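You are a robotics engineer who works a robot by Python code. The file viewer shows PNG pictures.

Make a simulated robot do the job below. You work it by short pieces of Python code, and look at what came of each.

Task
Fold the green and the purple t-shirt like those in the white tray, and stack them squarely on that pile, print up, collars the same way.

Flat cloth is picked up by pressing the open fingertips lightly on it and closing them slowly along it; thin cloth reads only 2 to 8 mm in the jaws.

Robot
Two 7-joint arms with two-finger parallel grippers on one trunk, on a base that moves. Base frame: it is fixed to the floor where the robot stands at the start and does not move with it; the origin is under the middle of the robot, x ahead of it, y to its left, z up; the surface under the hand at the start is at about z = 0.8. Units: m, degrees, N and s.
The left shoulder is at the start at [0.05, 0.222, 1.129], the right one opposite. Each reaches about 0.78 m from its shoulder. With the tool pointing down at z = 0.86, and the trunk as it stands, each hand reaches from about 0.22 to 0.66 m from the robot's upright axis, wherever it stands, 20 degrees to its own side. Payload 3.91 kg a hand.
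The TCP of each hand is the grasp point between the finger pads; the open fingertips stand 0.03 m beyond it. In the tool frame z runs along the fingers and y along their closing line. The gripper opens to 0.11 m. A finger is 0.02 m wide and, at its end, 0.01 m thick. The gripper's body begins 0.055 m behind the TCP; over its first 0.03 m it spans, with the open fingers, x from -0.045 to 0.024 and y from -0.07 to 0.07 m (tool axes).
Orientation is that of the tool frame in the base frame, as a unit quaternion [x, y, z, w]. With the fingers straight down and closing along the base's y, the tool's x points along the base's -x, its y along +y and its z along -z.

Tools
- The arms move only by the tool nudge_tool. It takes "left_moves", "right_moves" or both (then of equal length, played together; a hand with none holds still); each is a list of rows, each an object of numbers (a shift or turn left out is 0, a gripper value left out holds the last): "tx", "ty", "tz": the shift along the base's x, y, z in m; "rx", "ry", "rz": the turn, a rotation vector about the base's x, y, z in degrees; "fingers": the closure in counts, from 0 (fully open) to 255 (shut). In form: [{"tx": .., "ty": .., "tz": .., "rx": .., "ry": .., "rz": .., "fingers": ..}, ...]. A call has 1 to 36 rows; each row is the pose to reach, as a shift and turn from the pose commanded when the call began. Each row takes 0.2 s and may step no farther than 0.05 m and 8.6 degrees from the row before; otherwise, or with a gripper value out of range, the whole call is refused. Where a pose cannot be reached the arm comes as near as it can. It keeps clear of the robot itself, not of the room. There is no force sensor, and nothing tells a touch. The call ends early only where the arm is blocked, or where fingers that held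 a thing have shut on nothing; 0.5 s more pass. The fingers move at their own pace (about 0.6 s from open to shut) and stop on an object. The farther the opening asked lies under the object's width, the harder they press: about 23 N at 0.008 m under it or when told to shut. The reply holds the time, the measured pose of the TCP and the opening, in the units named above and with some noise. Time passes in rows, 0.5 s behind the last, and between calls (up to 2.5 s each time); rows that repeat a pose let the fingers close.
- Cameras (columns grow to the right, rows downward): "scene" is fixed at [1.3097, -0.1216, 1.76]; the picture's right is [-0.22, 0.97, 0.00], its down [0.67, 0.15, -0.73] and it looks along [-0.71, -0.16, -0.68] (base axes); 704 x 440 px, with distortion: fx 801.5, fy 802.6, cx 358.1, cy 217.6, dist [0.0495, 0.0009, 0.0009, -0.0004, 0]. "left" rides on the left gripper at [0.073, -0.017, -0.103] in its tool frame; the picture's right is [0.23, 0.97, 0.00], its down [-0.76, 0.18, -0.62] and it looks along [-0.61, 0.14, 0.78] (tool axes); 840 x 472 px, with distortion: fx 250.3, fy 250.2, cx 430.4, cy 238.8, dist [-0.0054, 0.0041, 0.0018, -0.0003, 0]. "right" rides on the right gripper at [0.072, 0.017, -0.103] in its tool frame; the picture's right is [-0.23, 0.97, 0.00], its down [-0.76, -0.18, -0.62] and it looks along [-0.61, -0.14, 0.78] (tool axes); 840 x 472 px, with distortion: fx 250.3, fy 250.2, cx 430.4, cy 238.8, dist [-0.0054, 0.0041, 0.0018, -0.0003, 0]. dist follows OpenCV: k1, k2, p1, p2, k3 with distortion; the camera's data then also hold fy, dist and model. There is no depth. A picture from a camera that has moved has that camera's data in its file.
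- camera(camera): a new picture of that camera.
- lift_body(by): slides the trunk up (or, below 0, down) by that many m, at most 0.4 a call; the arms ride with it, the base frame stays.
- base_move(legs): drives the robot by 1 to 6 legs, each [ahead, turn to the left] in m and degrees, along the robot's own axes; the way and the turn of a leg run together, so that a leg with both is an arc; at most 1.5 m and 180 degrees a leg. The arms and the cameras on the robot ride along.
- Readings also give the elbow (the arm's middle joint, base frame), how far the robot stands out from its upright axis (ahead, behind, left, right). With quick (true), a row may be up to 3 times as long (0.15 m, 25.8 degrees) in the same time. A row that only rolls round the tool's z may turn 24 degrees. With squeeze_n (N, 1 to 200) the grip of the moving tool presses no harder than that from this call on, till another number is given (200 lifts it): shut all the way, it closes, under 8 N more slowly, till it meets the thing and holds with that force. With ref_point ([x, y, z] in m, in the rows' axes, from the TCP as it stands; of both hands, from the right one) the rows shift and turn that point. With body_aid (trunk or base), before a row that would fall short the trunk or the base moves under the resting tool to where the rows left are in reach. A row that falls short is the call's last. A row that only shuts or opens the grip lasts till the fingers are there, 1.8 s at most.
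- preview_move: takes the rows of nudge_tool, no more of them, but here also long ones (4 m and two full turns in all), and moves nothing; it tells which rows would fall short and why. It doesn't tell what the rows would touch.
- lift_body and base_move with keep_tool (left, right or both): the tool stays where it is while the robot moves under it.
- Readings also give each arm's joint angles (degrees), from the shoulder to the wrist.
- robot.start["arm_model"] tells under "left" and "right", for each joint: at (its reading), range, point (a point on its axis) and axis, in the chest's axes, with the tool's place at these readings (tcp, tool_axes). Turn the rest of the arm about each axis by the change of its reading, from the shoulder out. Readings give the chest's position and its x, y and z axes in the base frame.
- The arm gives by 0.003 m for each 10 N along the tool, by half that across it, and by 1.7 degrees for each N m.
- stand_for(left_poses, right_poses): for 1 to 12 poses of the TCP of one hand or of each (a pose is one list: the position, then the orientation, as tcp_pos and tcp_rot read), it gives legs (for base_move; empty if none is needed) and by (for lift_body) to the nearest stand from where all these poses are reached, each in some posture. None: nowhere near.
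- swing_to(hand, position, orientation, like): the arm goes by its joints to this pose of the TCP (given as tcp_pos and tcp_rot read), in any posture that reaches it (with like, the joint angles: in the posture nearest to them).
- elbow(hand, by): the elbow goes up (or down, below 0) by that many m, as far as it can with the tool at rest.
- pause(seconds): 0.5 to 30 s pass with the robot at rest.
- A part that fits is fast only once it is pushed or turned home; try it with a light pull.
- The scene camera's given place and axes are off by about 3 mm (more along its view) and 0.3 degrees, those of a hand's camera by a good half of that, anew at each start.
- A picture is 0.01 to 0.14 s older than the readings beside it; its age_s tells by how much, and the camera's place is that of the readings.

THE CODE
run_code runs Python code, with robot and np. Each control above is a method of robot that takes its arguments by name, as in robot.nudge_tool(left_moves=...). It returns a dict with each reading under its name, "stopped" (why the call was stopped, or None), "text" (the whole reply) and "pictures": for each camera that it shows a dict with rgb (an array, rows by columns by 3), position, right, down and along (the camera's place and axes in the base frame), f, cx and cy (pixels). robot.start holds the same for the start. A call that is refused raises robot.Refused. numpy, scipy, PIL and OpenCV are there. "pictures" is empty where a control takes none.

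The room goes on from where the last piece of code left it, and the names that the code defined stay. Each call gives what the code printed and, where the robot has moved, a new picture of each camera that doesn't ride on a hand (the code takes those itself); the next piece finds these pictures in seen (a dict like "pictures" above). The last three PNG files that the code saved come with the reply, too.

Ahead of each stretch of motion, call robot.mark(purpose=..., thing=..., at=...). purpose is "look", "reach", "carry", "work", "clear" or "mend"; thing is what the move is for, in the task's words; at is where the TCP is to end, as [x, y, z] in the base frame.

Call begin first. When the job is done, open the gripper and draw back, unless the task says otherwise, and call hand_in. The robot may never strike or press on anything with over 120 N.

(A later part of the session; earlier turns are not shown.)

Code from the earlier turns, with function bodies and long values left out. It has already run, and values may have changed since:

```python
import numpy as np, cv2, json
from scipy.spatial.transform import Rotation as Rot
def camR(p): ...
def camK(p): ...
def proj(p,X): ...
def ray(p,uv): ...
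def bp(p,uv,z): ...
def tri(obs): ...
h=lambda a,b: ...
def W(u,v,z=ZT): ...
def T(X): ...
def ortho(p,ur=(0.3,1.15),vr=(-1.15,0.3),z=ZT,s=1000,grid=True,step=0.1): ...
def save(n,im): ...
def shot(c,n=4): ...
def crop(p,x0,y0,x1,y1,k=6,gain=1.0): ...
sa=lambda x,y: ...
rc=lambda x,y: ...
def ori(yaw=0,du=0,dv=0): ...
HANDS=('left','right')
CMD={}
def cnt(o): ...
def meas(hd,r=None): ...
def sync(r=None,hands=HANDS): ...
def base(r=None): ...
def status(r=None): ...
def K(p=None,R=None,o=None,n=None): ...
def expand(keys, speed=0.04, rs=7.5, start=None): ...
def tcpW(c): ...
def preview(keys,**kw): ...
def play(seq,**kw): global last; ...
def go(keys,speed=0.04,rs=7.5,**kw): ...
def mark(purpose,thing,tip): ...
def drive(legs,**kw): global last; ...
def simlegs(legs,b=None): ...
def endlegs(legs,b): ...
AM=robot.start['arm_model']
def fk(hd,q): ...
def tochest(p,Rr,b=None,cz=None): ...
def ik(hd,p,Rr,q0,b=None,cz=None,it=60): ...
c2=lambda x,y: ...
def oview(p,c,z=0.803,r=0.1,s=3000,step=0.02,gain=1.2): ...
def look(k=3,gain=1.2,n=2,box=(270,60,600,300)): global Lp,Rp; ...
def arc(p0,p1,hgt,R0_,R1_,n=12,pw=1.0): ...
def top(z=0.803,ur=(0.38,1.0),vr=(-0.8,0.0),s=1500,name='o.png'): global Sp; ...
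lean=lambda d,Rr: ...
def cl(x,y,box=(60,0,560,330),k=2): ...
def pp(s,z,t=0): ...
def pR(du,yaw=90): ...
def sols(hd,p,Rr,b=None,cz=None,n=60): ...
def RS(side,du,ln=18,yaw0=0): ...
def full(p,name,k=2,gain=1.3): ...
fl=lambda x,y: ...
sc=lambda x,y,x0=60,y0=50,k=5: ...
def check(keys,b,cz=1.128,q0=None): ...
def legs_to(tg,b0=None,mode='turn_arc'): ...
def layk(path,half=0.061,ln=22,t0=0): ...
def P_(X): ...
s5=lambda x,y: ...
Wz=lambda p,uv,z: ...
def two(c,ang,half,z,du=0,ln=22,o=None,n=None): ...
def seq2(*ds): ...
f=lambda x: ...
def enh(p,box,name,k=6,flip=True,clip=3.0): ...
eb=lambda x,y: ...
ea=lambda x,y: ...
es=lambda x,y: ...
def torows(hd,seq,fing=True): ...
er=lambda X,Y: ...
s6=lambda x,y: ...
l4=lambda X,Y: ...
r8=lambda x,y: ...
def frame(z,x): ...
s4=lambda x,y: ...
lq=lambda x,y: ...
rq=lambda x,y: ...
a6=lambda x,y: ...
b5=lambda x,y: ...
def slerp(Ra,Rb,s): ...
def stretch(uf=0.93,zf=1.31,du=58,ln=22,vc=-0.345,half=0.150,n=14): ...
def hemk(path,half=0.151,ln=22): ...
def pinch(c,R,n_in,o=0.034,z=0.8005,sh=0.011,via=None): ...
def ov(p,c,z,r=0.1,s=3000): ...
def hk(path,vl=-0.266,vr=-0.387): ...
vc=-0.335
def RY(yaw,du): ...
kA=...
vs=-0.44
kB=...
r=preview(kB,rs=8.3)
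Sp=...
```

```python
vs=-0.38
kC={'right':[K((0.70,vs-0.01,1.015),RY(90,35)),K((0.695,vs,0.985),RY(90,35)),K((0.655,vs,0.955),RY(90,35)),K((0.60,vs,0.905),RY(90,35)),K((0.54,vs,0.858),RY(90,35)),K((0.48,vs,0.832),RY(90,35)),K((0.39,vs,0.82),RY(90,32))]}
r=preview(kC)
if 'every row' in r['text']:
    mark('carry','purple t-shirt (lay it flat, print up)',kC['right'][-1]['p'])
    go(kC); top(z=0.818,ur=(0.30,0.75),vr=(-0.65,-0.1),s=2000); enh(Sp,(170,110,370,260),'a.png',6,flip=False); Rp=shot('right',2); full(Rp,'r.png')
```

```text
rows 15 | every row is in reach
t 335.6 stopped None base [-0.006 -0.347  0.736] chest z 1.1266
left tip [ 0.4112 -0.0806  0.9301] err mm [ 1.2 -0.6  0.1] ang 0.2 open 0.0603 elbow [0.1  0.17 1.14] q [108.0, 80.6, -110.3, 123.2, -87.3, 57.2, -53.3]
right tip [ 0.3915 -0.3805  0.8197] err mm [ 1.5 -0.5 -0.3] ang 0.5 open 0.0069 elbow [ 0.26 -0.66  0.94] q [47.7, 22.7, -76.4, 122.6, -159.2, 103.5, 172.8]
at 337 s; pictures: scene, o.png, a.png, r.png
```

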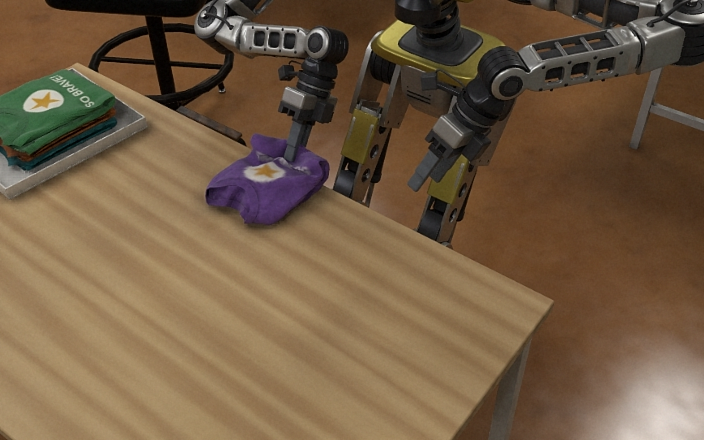

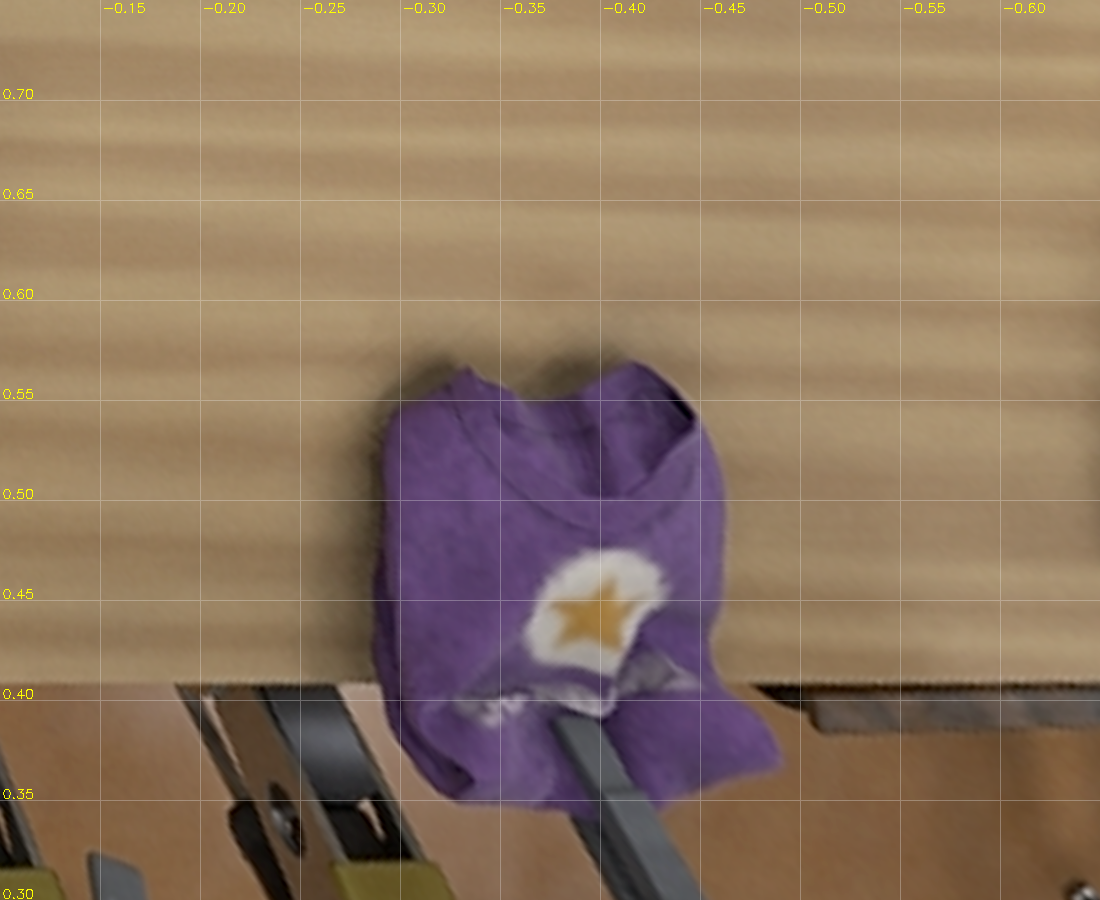

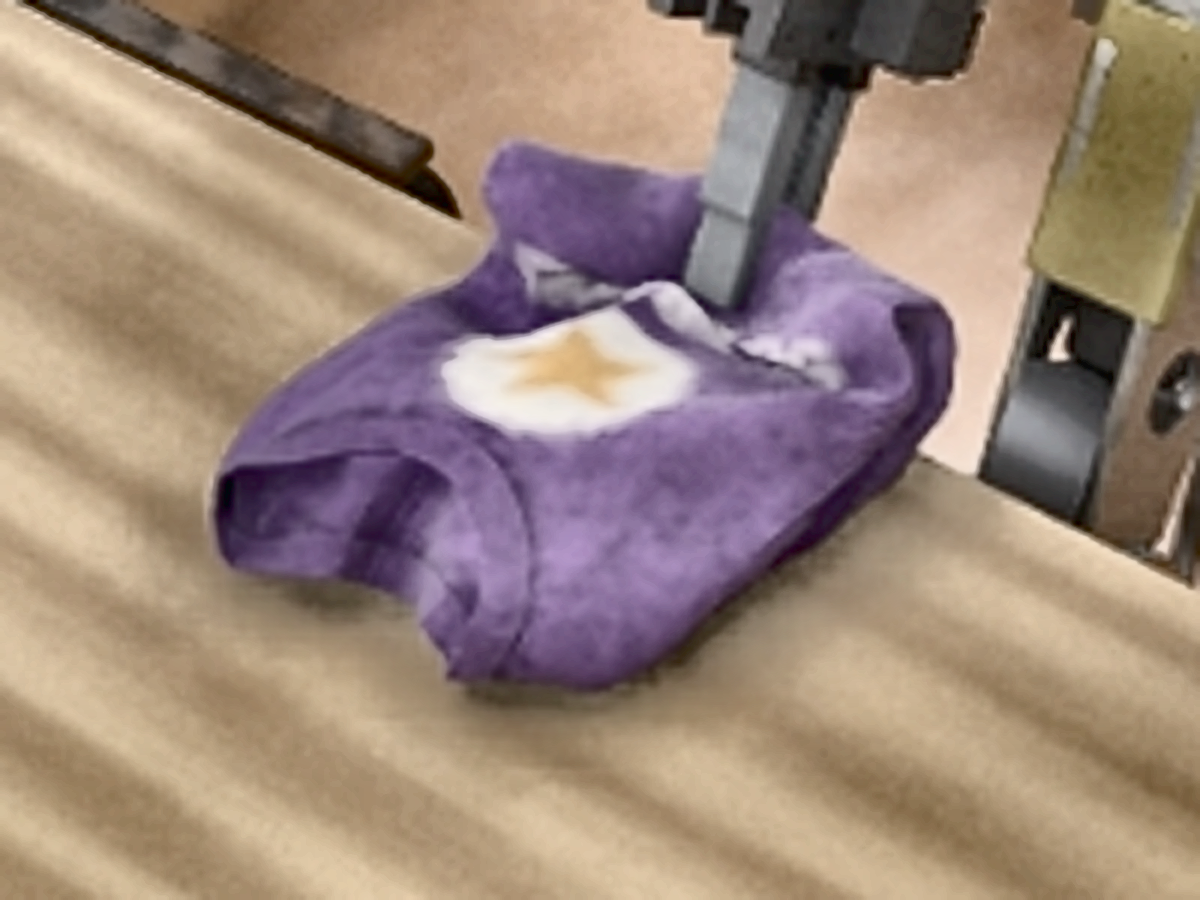

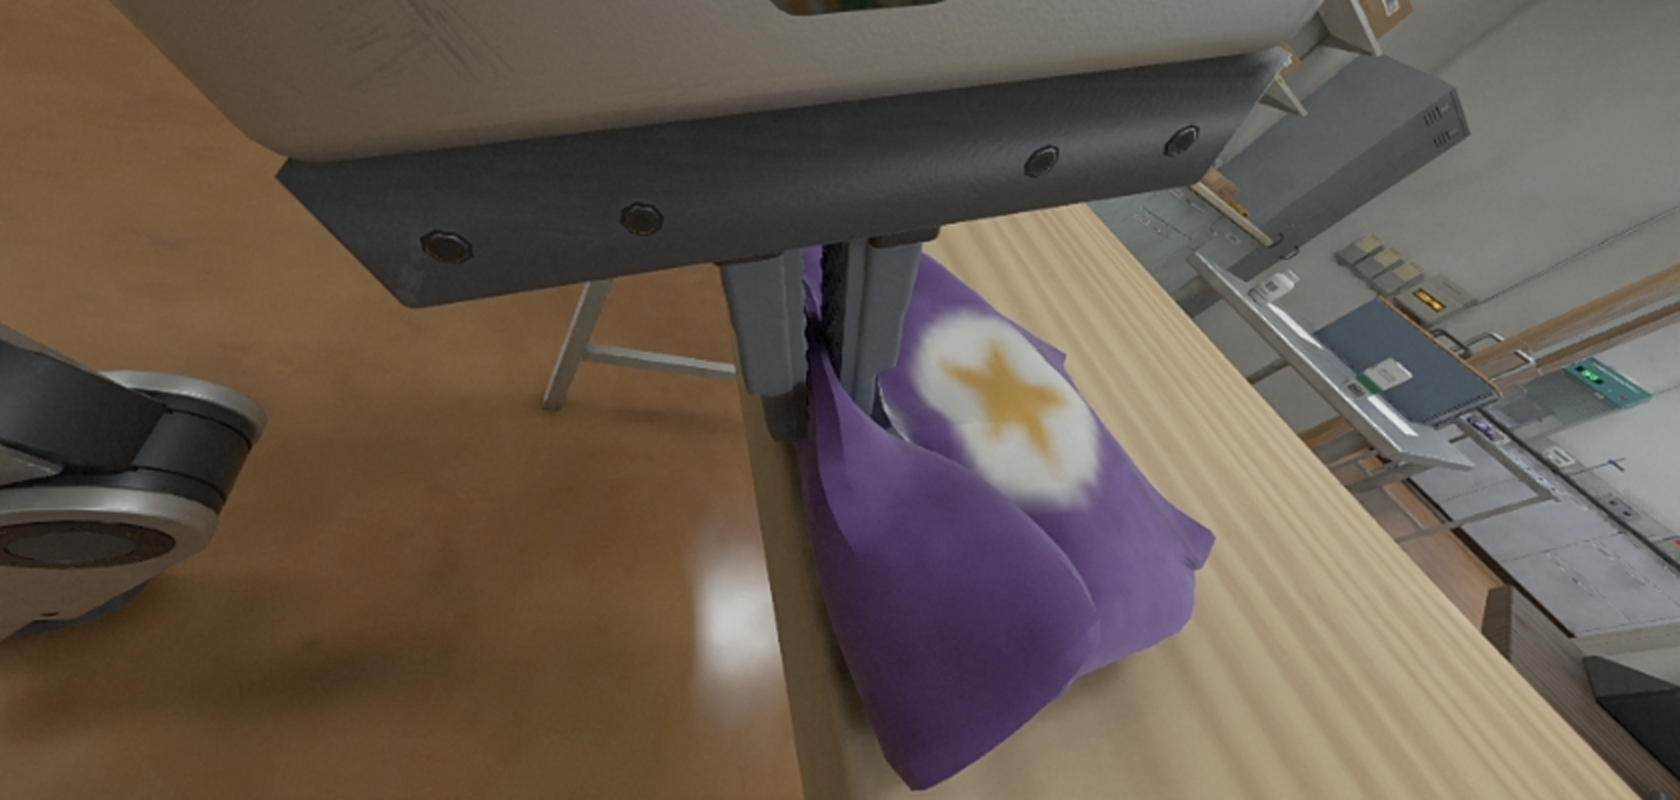

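```python
def RS2(side,du,ln=22,yaw0=0):
    # right hand keeps its camera on the outer side
    R_=RS(side,du,ln,yaw0)
    return R_ if side=='left' else R_*Rot.from_euler('z',180,degrees=True)
kD={'right':[K((0.374,vs,0.823),RY(90,32),0.06,3),K((0.345,vs-0.005,0.845),ori(yaw=90,du=30,dv=4),0.07),K((0.335,vs-0.055,0.86),RS2('right',30),0.07)],
    'left':[K((0.38,-0.15,0.91),RS('left',24,21),0.065),K((0.35,-0.22,0.885),RS('left',27,22),0.07),K((0.335,vs+0.06,0.86),RS('left',30,22),0.07)]}
r=preview(kD)
kE={hd:kD[hd]+[K((u,vs+0.055*sg,z),RS2(hd,t)) for u,z,t in [(0.36,0.814,44),(0.392,0.813,50),(0.45,0.93,35),(0.54,1.06,24)]] for hd,sg in (('left',1),('right',-1))}
r=preview(kE)
sq=expand(kE)
for b,cz in ((base(),1.126),(base(),1.19),(base()-[0.05,0,0],1.126),(base()-[0.05,0,0],1.19)):
    print(b.round(3),cz,check(sq,b,cz))
```

```text
rows 9 | right hand would fall short: row 9 (row 9: joint 4 at its end (1 is at the shoulder); short by 0.015 m and 4.0 degrees; the last pose is in reach with the trunk moved by 0.05 m; with body_aid the robot looks for a place from which the rows are in reach)
rows 21 | left hand would fall short: row 11, 12, 13 (row 11: joint 5 at its end (1 is at the shoulder); short by 0.022 m and 6.0 degrees; another posture of the arm reaches the last pose; with body_aid the robot looks for a place from which the rows are in reach)
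right hand would fall short: row 9, 11, 12, 13 (row 9: joint 4 at its end (1 is at the shoulder); short by 0.015 m and 4.0 degrees; another posture of the arm reaches the last pose; with body_aid the robot looks for a place from which the rows are in reach)
[-0.006 -0.347  0.736] 1.126 {'left': (np.float64(0.0421), array([ 30.,  19.,   2.,   2.,   2.,  43., 103.]), np.float64(1.04)), 'right': (np.float64(0.0186), array([45., 15., 73.,  2.,  2.,  4.,  2.]), np.float64(0.84))}
[-0.006 -0.347  0.736] 1.19 {'left': (np.float64(0.0625), array([ 38.,  18.,   2.,   6.,   2.,  46., 106.]), np.float64(1.07)), 'right': (np.float64(0.0564), array([39.,  2., 68.,  6.,  2.,  2.,  2.]), np.float64(0.91))}
[-0.056 -0.347  0.736] 1.126 {'left': (np.float64(0.0368), array([ 64.,  43.,  33.,  11.,   2.,  41., 121.]), np.float64(0.97)), 'right': (np.float64(0.0116), array([62., 26., 73.,  8.,  2.,  3.,  2.]), np.float64(0.84))}
[-0.056 -0.347  0.736] 1.19 {'left': (np.float64(0.083), array([52.,  2., 30., 16.,  2., 10., 53.]), np.float64(0.91)), 'right': (np.float64(0.0096), array([51.,  8., 68., 15.,  2., 10.,  2.]), np.float64(0.9))}
at 340 s; pictures: scene
```

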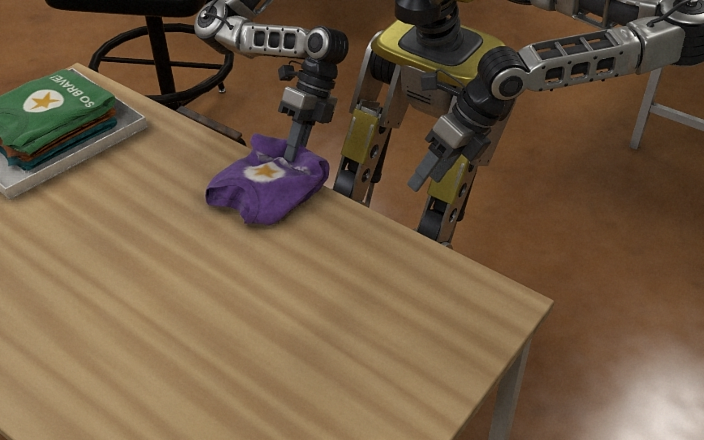

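```python
def trial(db,cz=1.126,f=RS2):
    b=base()-[db,0,0]
    st={'right':dict(p=np.array([0.374-db,vs,0.823]),R=RY(90,32),o=0.06),'left':dict(p=CMD['left']['p']-[db,0,0],R=CMD['left']['R'],o=0.06)}
    k={hd:[K((u,vs+0.057*sg,z),f(hd,t)) for u,z,t in [(0.335,0.835,40),(0.36,0.814,48),(0.392,0.813,52),(0.45,0.93,35),(0.50,1.06,24)]] for hd,sg in (('left',1),('right',-1))}
    return check(expand(k,start=st),b,cz)
for db in (0.08,0.12,0.16,0.2):
    print(db,trial(db))
for hd in HANDS: print(AM[hd]['range'])
```

```text
0.08 {'left': (np.float64(0.036), array([ 64.,  44.,  33.,  12.,   2.,  37., 128.]), np.float64(0.89)), 'right': (np.float64(0.0065), array([66., 26., 73., 12.,  2.,  2.,  2.]), np.float64(0.83))}
0.12 {'left': (np.float64(0.0251), array([ 64.,  35.,  33.,  16.,   2.,  30., 121.]), np.float64(0.94)), 'right': (np.float64(0.0002), array([83., 37., 73., 16.,  2., 14.,  2.]), np.float64(0.88))}
0.16 {'left': (np.float64(0.0089), array([ 64.,  27.,  34.,  19.,   2.,  34., 110.]), np.float64(0.94)), 'right': (np.float64(0.0002), array([80., 40., 73., 19.,  4., 14.,  2.]), np.float64(0.94))}
0.2 {'left': (np.float64(0.0121), array([64., 18., 34., 12.,  2., 43., 95.]), np.float64(1.02)), 'right': (np.float64(0.0002), array([72., 26., 73., 15.,  5., 15.,  2.]), np.float64(0.94))}
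[[-66.0, 170.0], [-23.0, 147.0], [-147.0, 147.0], [2.0, 144.0], [-164.0, 164.0], [-115.0, 115.0], [-172.0, 172.0]]
[[-66.0, 170.0], [-23.0, 147.0], [-147.0, 147.0], [2.0, 144.0], [-164.0, 164.0], [-115.0, 115.0], [-172.0, 172.0]]
at 340 s; pictures: none, as the robot has not moved
```

```python
def best(hd,p,R_,b,cz=1.126,n=25):
    s=sols(hd,np.array(p),R_,b,cz,n)
    if len(s)==0: return None
    rg=np.array(AM[hd]['range']); s=s[(s[:,4]<0)&(s[:,5]>0)&(s[:,2]<0)]
    if len(s)==0: return 'other branch'
    mg=np.minimum(s[:,:7]-rg[:,0],rg[:,1]-s[:,:7]).min(1); i=mg.argmax(); return s[i].astype(int).tolist(),mg[i]
for db in (0.0,0.08,0.14,0.2):
    b=base()-[db,0,0]
    for du in (40,50):
        print(db,du,'L',best('left',(0.385,vs+0.057,0.813),RS('left',du,22),b),'R',best('right',(0.385,vs-0.057,0.813),RS2('right',du,22),b))
```

```text
0.0 40 L other branch R ([8, 40, -39, 134, -162, 68, 140, 10, -40, -23], np.float64(2.0))
0.0 50 L other branch R other branch
0.08 40 L ([36, 30, -60, 114, -158, 66, -30, 21, 36, -21], np.float64(6.0)) R ([25, 40, -47, 119, -152, 62, 140, 16, -40, -21], np.float64(12.0))
0.08 50 L other branch R other branch
0.14 40 L ([86, 28, -115, 101, -149, 39, 9, 32, 35, -3], np.float64(15.0)) R ([64, 45, -87, 106, -144, 44, 161, 25, -42, -10], np.float64(11.0))
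0.14 50 L other branch R ([15, 21, -27, 109, -159, 58, 115, 14, -32, -27], np.float64(5.0))
0.2 40 L ([69, 27, -90, 86, -137, 42, -23, 31, 34, -10], np.float64(27.0)) R ([37, 26, -41, 91, -143, 59, 121, 23, -34, -21], np.float64(21.0))
0.2 50 L ([57, 28, -80, 90, -158, 43, -21, 28, 34, -14], np.float64(6.0)) R ([31, 27, -40, 95, -152, 49, 123, 20, -35, -22], np.float64(12.0))
at 340 s; pictures: none, as the robot has not moved
```

```python
kD={'right':[K((0.374,vs,0.823),RY(90,32),0.06,3),K((0.352,vs-0.003,0.835),ori(yaw=90,du=31,dv=3),0.07)]}
r=preview(kD)
if 'every row' in r['text']:
    mark('clear','purple t-shirt (let go for the two-handed grip)',kD['right'][-1]['p'])
    go(kD)
    mark('reach','purple t-shirt (the fold, both hands)',(0.39,vs-0.057,0.813))
    drive([[-0.17,0]])
    top(z=0.818,ur=(0.30,0.75),vr=(-0.65,-0.1),s=2000); enh(Sp,(170,110,370,260),'a.png',6,flip=False); Rp=shot('right',2); full(Rp,'r.png')
```

```text
rows 4 | every row is in reach
t 343.1 stopped None base [-0.006 -0.347  0.736] chest z 1.1268
left tip [ 0.4112 -0.0803  0.93  ] err mm [ 1.2 -0.3  0. ] ang 0.2 open 0.0603 elbow [0.1  0.17 1.14] q [108.0, 80.6, -110.4, 123.2, -87.4, 57.1, -53.3]
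right tip [ 0.3532 -0.3827  0.834 ] err mm [ 1.2  0.3 -1. ] ang 0.2 open 0.0701 elbow [ 0.25 -0.66  0.92] q [42.4, 23.2, -73.2, 131.1, -160.8, 108.7, 172.6]
t 344.4 stopped None base [-0.176 -0.351  0.536] chest z 1.1267
left tip [ 0.2366 -0.0825  0.9309] err mm [0. 0. 0.] ang 0.0 open 0.0603 elbow [-0.07  0.17  1.14] q [107.9, 80.7, -110.4, 123.2, -87.5, 57.1, -53.3]
right tip [ 0.1792 -0.3854  0.835 ] err mm [0. 0. 0.] ang 0.0 open 0.0701 elbow [ 0.07 -0.67  0.92] q [42.4, 23.2, -73.2, 131.3, -160.8, 108.7, 172.6]
at 344 s; pictures: scene, o.png, a.png, r.png
```

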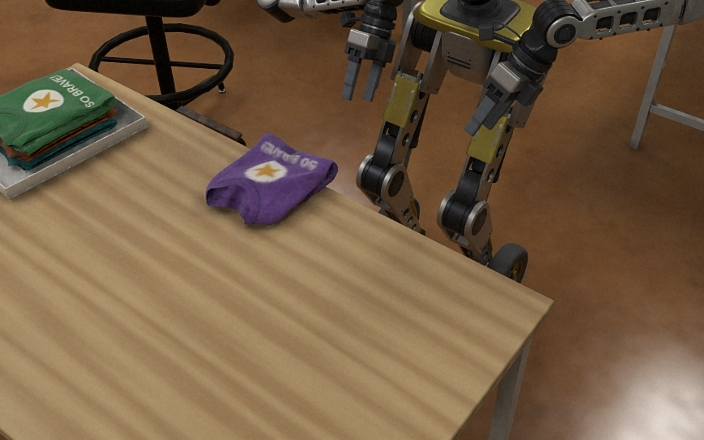

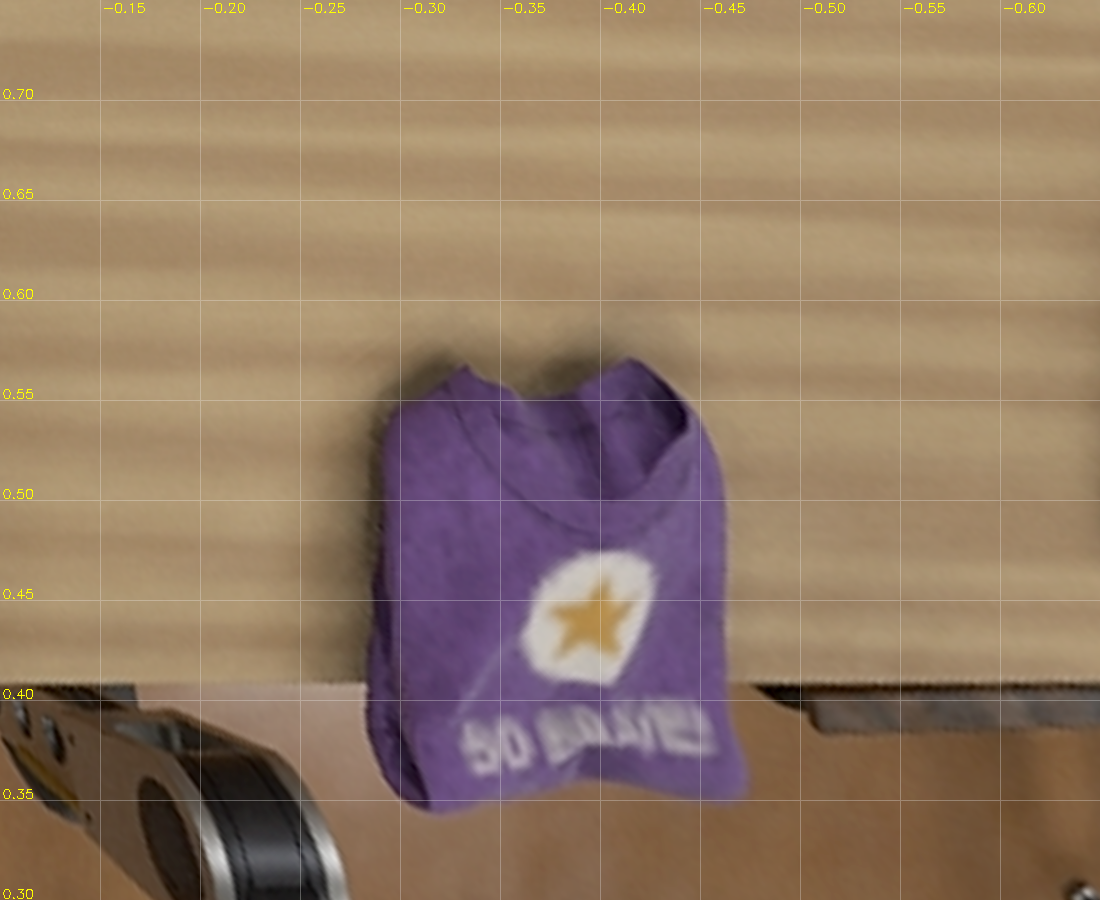

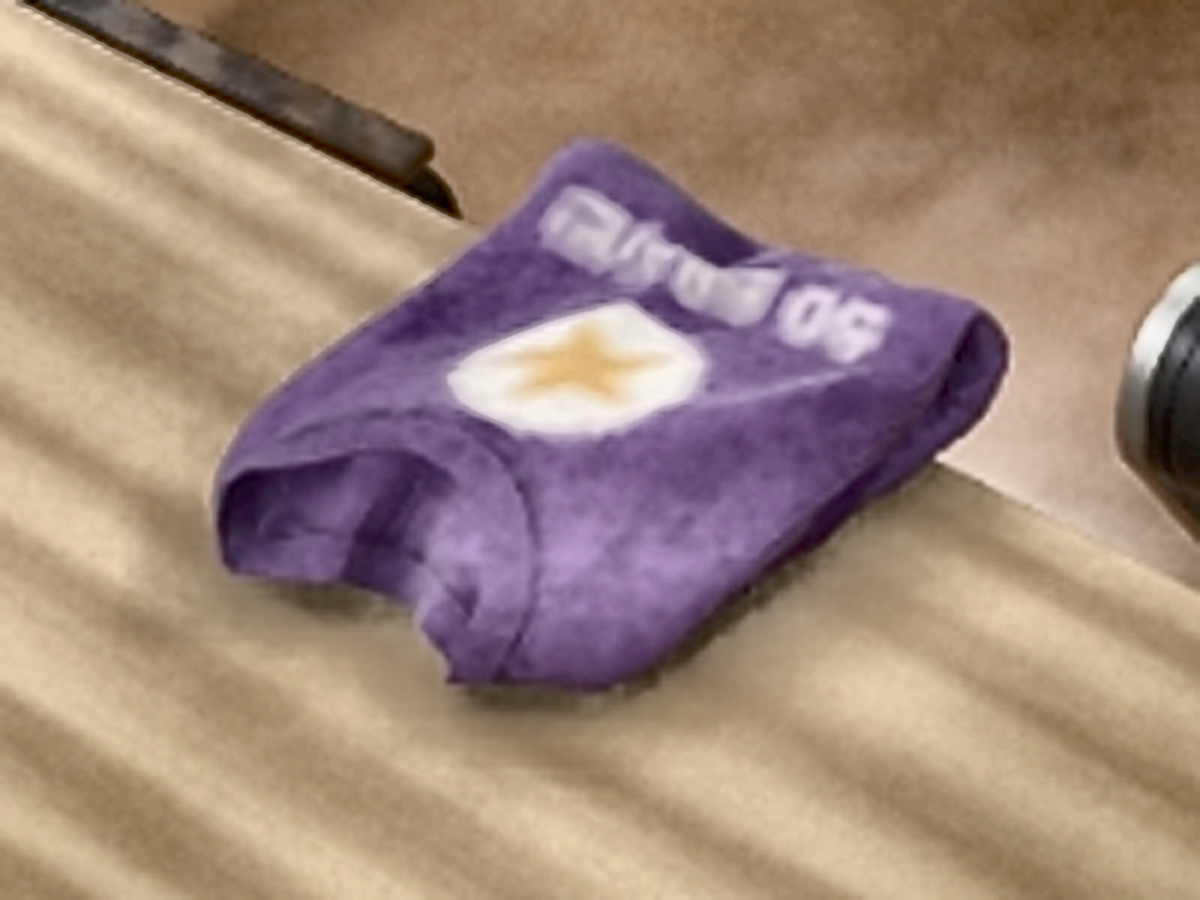

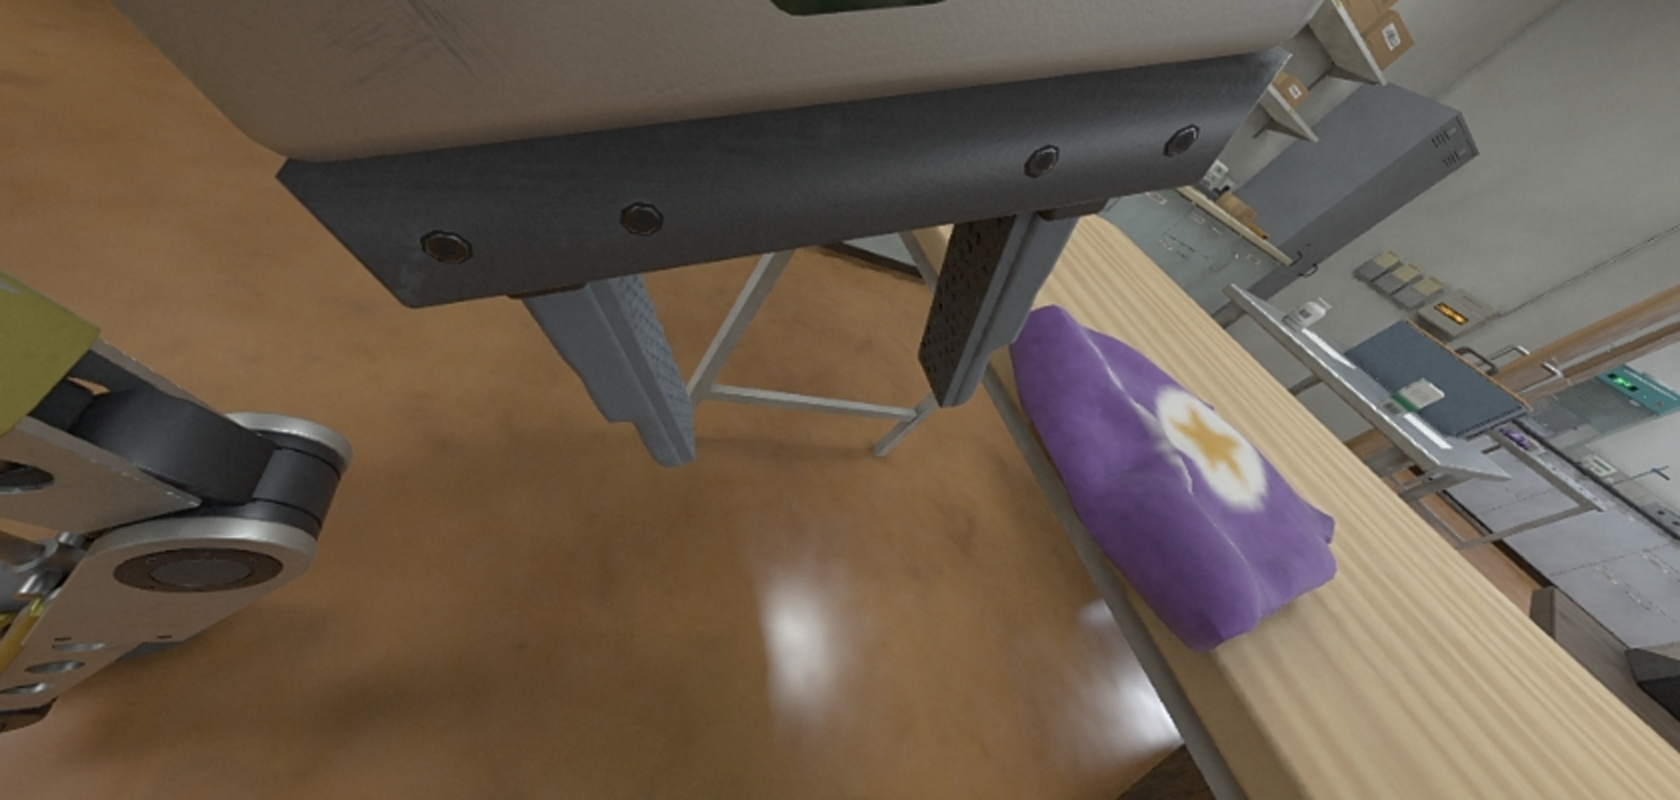

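```python
def flp(x,y): return (840-x/2,400-y/2)
def scp(x,y): return (170+x/6,110+y/6)
for nme,a,b in [('left corner top',scp(978,305),flp(1055,307)),('left corner low',scp(1005,365),flp(1015,345)),('right corner',scp(585,142),flp(1215,645)),('right corner b',scp(585,142),flp(1255,622)),('star',scp(578,368),flp(1208,445)),('disc near',scp(628,302),flp(1190,490)),('collar L',scp(450,683),flp(1214,406)),('collar R',scp(228,570),flp(1333,520))]:
    X,e=tri([(Sp,a),(Rp,b)]); print(nme,T(X).round(3),np.round(e,4))
enh(Rp,(150,50,360,270),'b.png',5)
Lp=shot('left',2); save('l.png',crop(Lp,0,0,840,472,2,1.3)[::-1,::-1])
```

```text
left corner top [ 0.368 -0.298  0.842] [0.0014 0.0014]
left corner low [ 0.358 -0.301  0.811] [0.0051 0.0051]
right corner [ 0.354 -0.469  0.817] [0.0004 0.0004]
right corner b [ 0.364 -0.463  0.829] [0.0035 0.0035]
star [ 0.455 -0.382  0.834] [0.001 0.001]
disc near [ 0.412 -0.404  0.823] [0.0037 0.0037]
collar L [ 0.57  -0.332  0.822] [0.0034 0.0034]
collar R [ 0.573 -0.422  0.824] [0.0095 0.0095]
at 344 s; pictures: b.png, l.png
```

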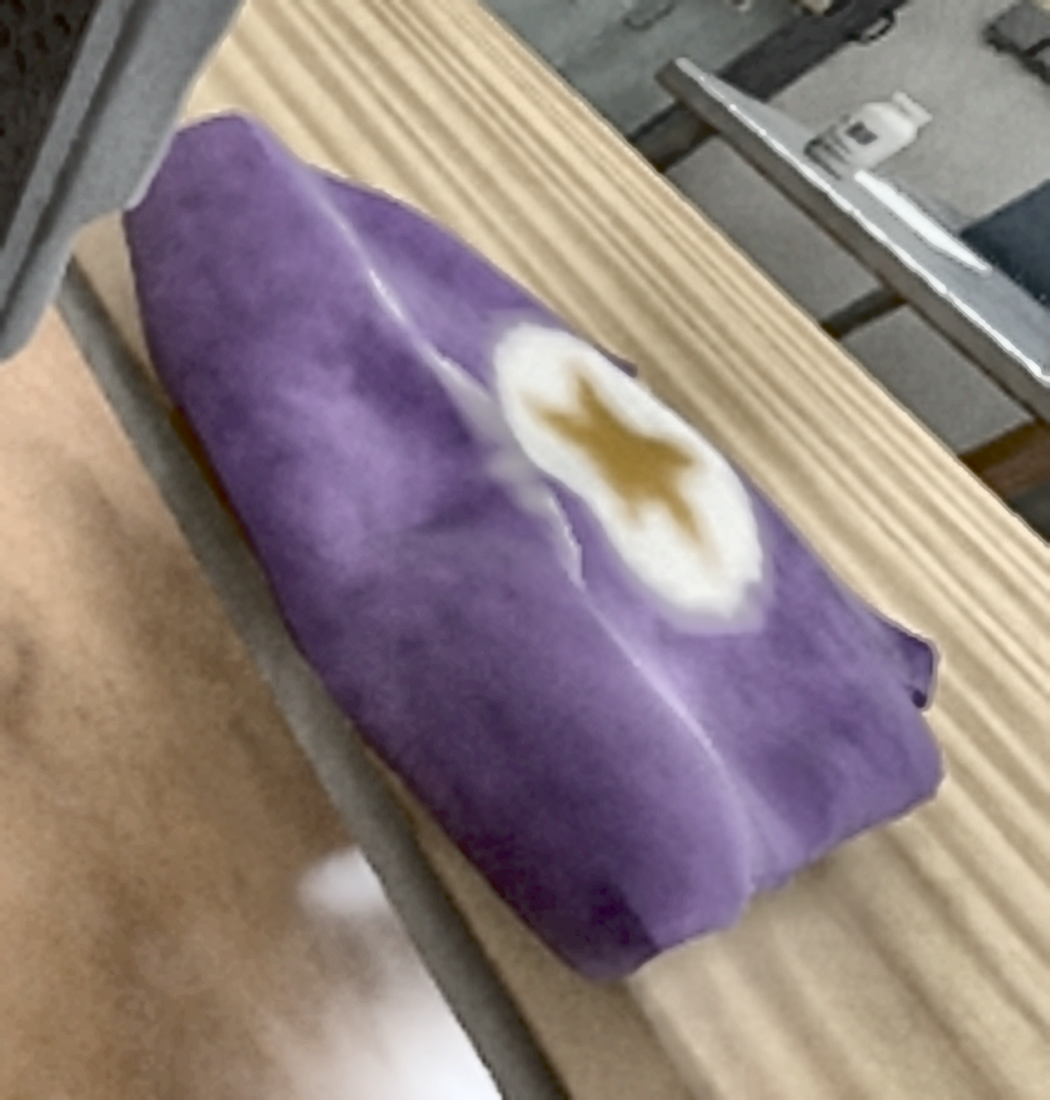

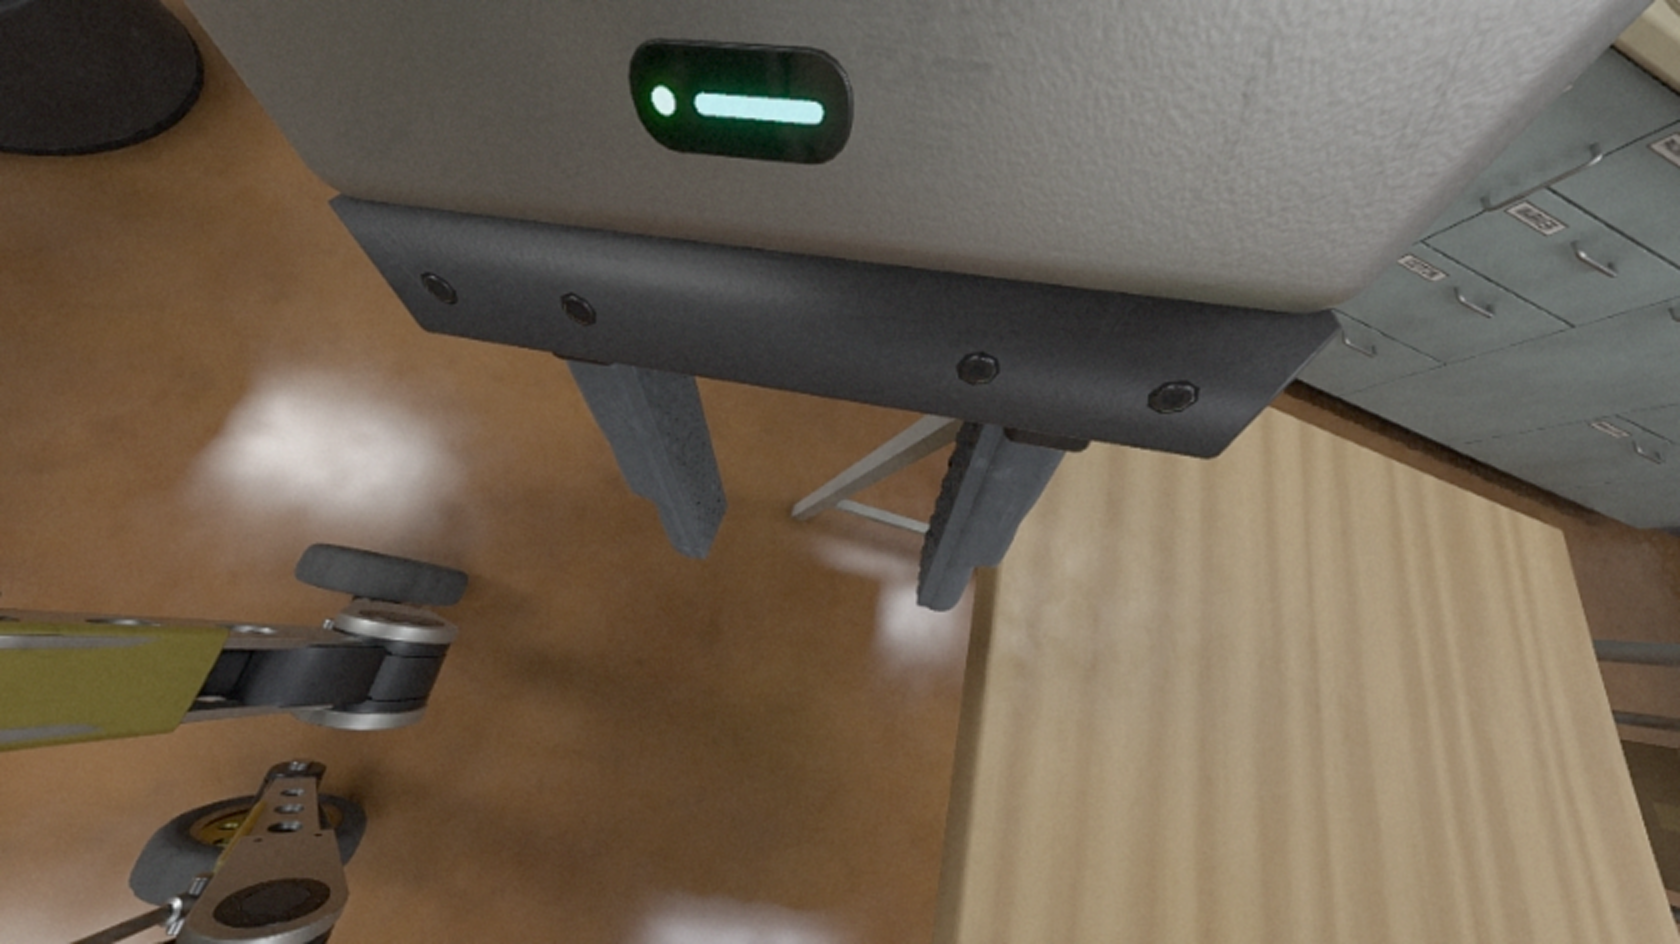

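```python
vc=-0.382
for dd in (50,46,42):
    kE={hd:[K((0.30,vc+0.075*sg,0.835),RS2(hd,dd-6),0.09),K((0.345,vc+0.060*sg,0.821),RS2(hd,dd-2),0.09),K((0.387,vc+0.057*sg,0.820),RS2(hd,dd),0.09,2)] for hd,sg in (('left',1),('right',-1))}
    r=preview(kE)
    kF={hd:kE[hd]+[K((0.42,vc+0.058*sg,0.89),RS2(hd,40)),K((0.45,vc+0.06*sg,0.98),RS2(hd,30)),K((0.44,vc+0.061*sg,1.08),RS2(hd,24))] for hd,sg in (('left',1),('right',-1))}
    r=preview(kF)
```

```text
rows 11 | every row is in reach
rows 20 | every row is in reach
rows 11 | every row is in reach
rows 20 | every row is in reach
rows 11 | every row is in reach
rows 19 | every row is in reach
at 344 s; pictures: scene
```

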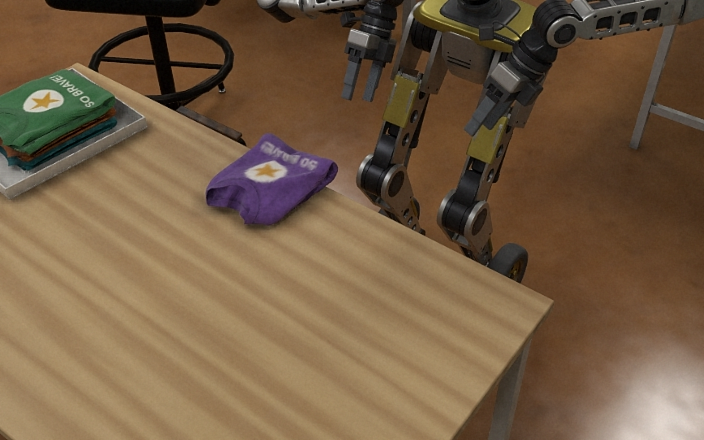

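```python
dd=50
kE={hd:[K((0.30,vc+0.075*sg,0.835),RS2(hd,dd-6),0.09),K((0.345,vc+0.060*sg,0.821),RS2(hd,dd-2),0.09),K((0.387,vc+0.057*sg,0.820),RS2(hd,dd),0.09,2)] for hd,sg in (('left',1),('right',-1))}
go(kE); look(box=(240,40,630,300)); Sp=shot('scene',3); enh(Sp,(170,80,400,260),'a.png',5,flip=False)
```

```text
t 347.1 stopped None base [-0.176 -0.351  0.536] chest z 1.1264
left tip [ 0.3883 -0.3254  0.8184] err mm [ 1.3 -0.4 -1.6] ang 0.4 open 0.0902 elbow [0.13 0.   1.06] q [75.8, 28.8, -105.4, 96.5, -162.6, 41.3, 6.3]
right tip [ 0.3882 -0.4384  0.8195] err mm [ 1.2  0.6 -0.5] ang 0.6 open 0.0902 elbow [ 0.05 -0.74  0.95] q [42.1, 39.6, -61.3, 102.0, -154.1, 44.8, 144.7]
at 347 s; pictures: scene, a.png
```

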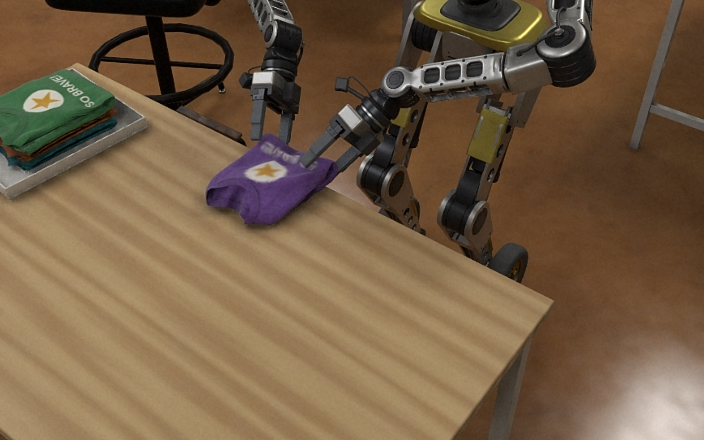

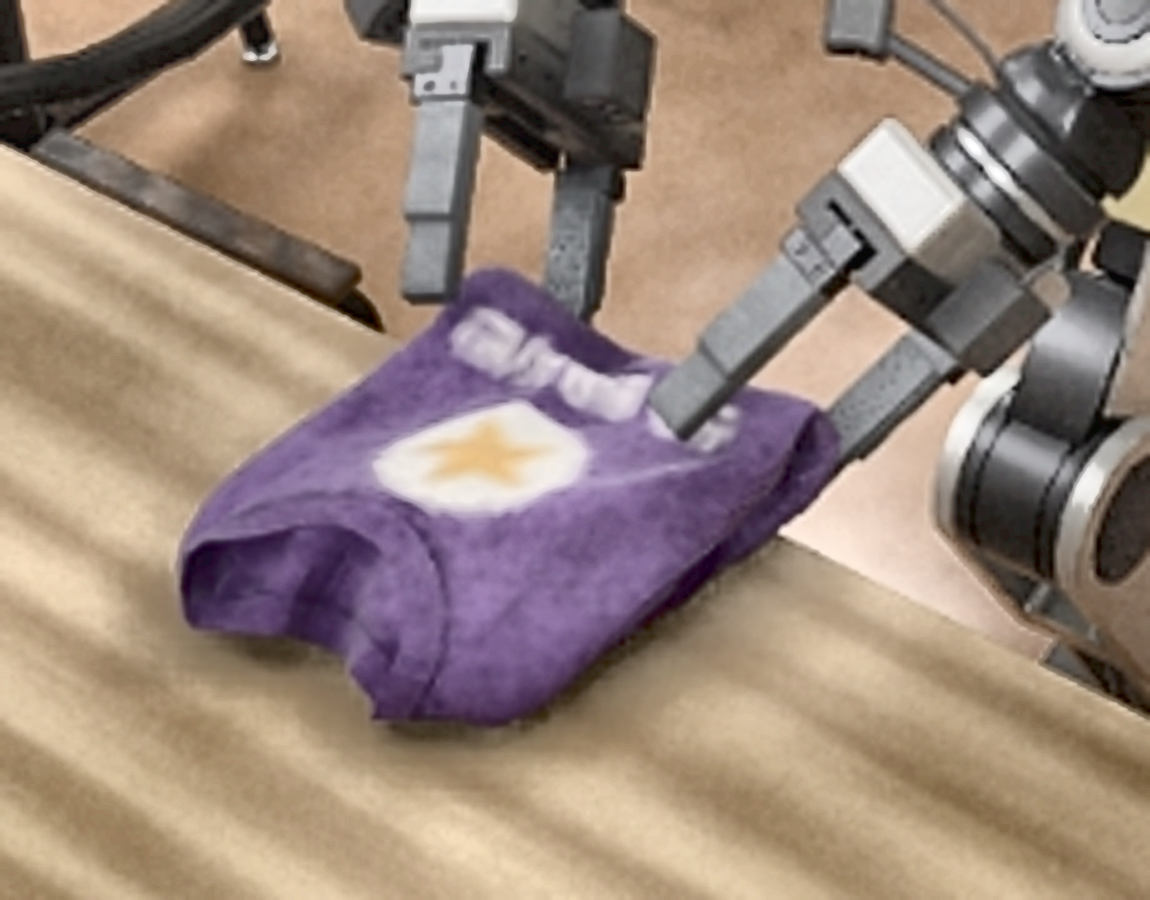

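```python
go({hd:[K((0.389,vc+0.057*sg,0.819),None,0.0,5),K(n=1)] for hd,sg in (('left',1),('right',-1))}); look(); Sp=shot('scene',3); enh(Sp,(170,80,400,260),'a.png',5,flip=False)
```

```text
t 354.2 stopped None base [-0.176 -0.351  0.536] chest z 1.1264
left tip [ 0.3904 -0.3255  0.8185] err mm [ 1.4 -0.5 -0.5] ang 0.4 open 0.0078 elbow [0.13 0.   1.06] q [75.7, 28.7, -105.3, 96.1, -162.4, 41.0, 6.0]
right tip [ 0.39   -0.4393  0.818 ] err mm [ 1.  -0.3 -1. ] ang 0.3 open 0.0083 elbow [ 0.05 -0.74  0.95] q [41.8, 39.4, -61.0, 101.6, -154.6, 44.7, 144.7]
at 355 s; pictures: scene, lr.png, a.png
```

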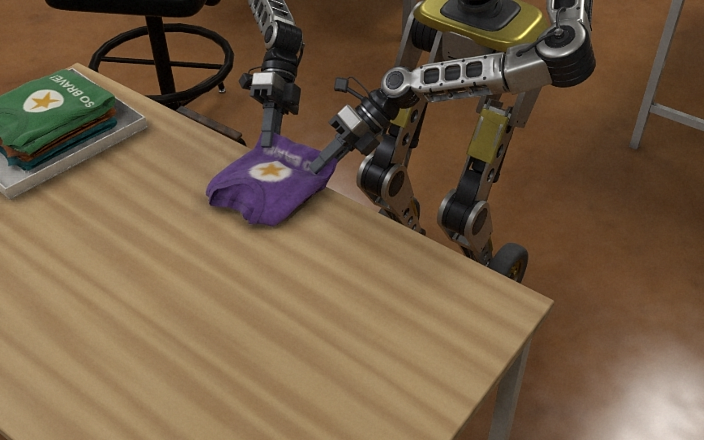

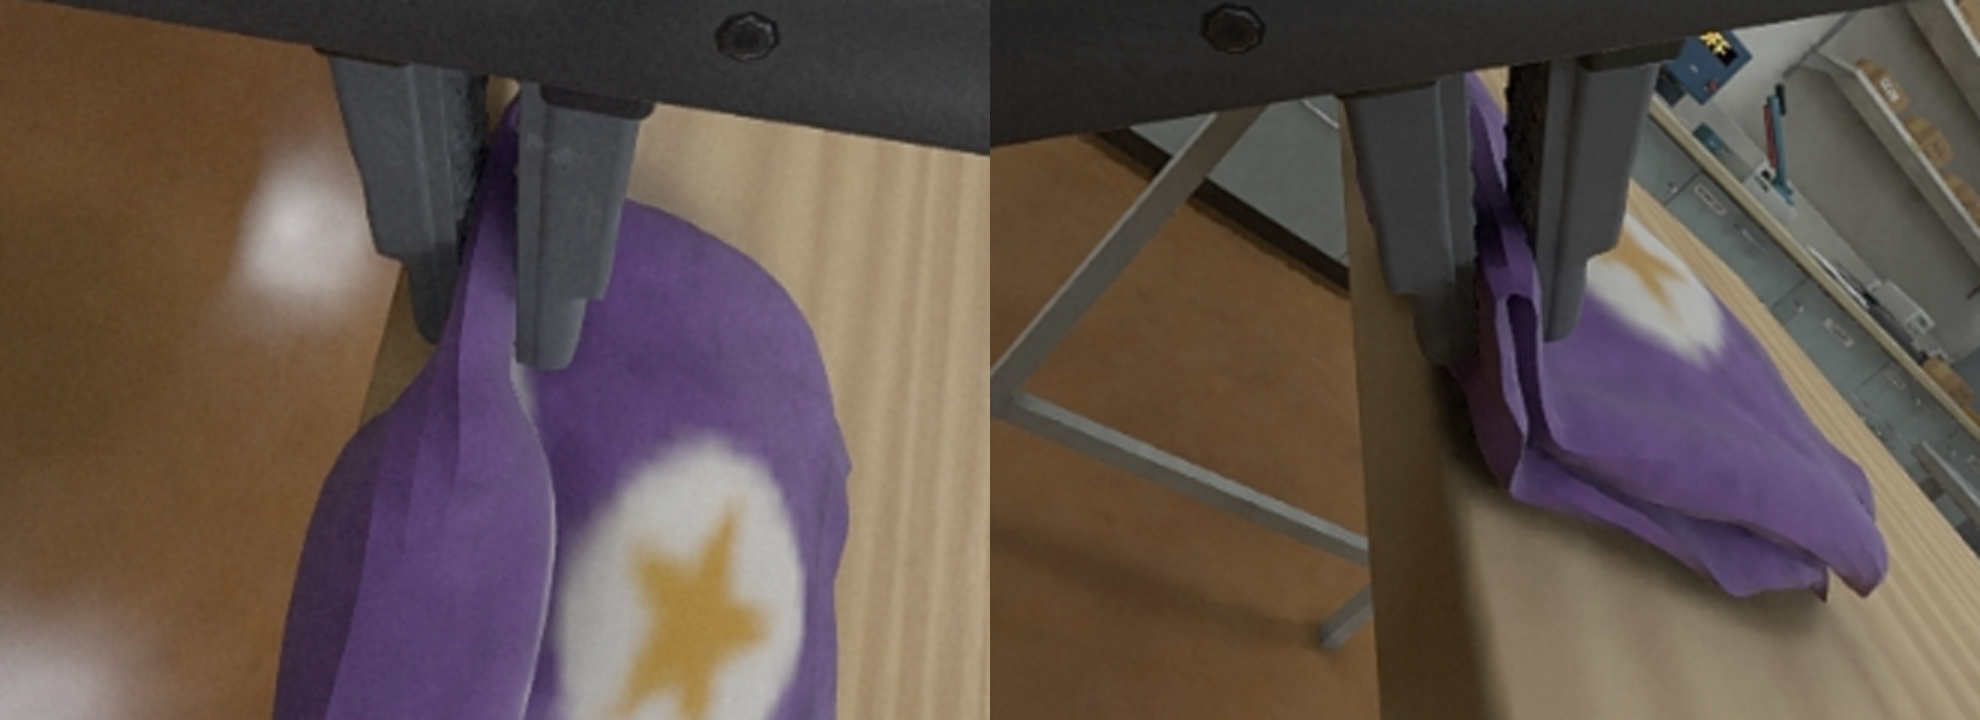

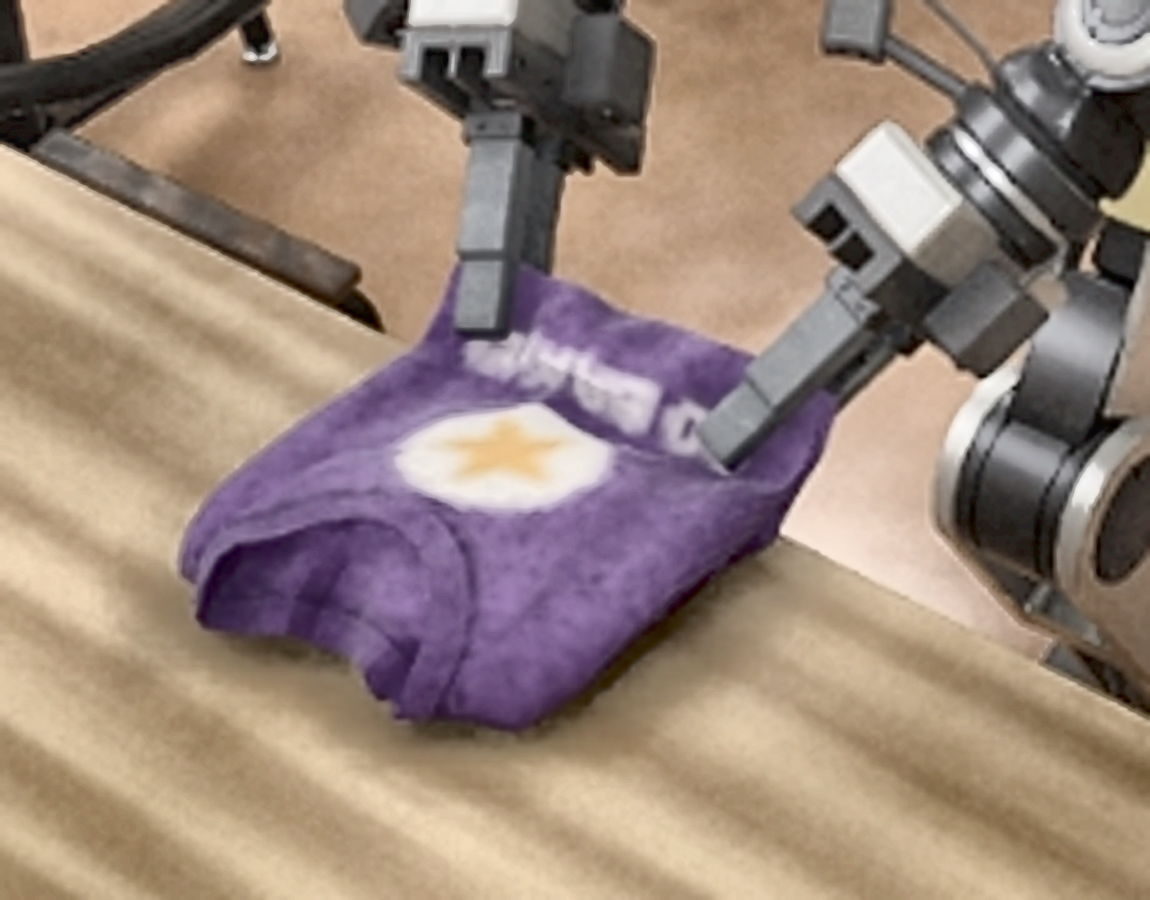

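```python
kF={hd:[K((0.41,vc+0.058*sg,0.87),RS2(hd,42)),K((0.445,vc+0.061*sg,0.97),RS2(hd,31)),K((0.45,vc+0.063*sg,1.085),RS2(hd,22))] for hd,sg in (('left',1),('right',-1))}
r=preview(kF)
if 'every row' in r['text']:
    mark('carry','purple t-shirt (onto the pile)',kF['right'][-1]['p'])
    go(kF); Sp=shot('scene',1); Lp=shot('left',1); Rp=shot('right',1); enh(Sp,(160,0,400,200),'a.png',5,flip=False); full(Lp,'l.png'); full(Rp,'r.png')
```

```text
rows 8 | every row is in reach
t 356.8 stopped None base [-0.176 -0.351  0.536] chest z 1.1268
left tip [ 0.4508 -0.3196  1.0846] err mm [ 0.8 -0.6 -0.4] ang 0.1 open 0.0078 elbow [ 0.15 -0.07  1.22] q [108.8, 14.3, -95.2, 55.5, -71.2, 69.4, -53.9]
right tip [ 0.451  -0.4446  1.0848] err mm [ 1.   0.4 -0.2] ang 0.3 open 0.0081 elbow [ 0.16 -0.66  1.13] q [88.9, 21.9, -54.2, 63.3, -103.6, 90.1, 123.7]
at 357 s; pictures: scene, a.png, l.png, r.png
```

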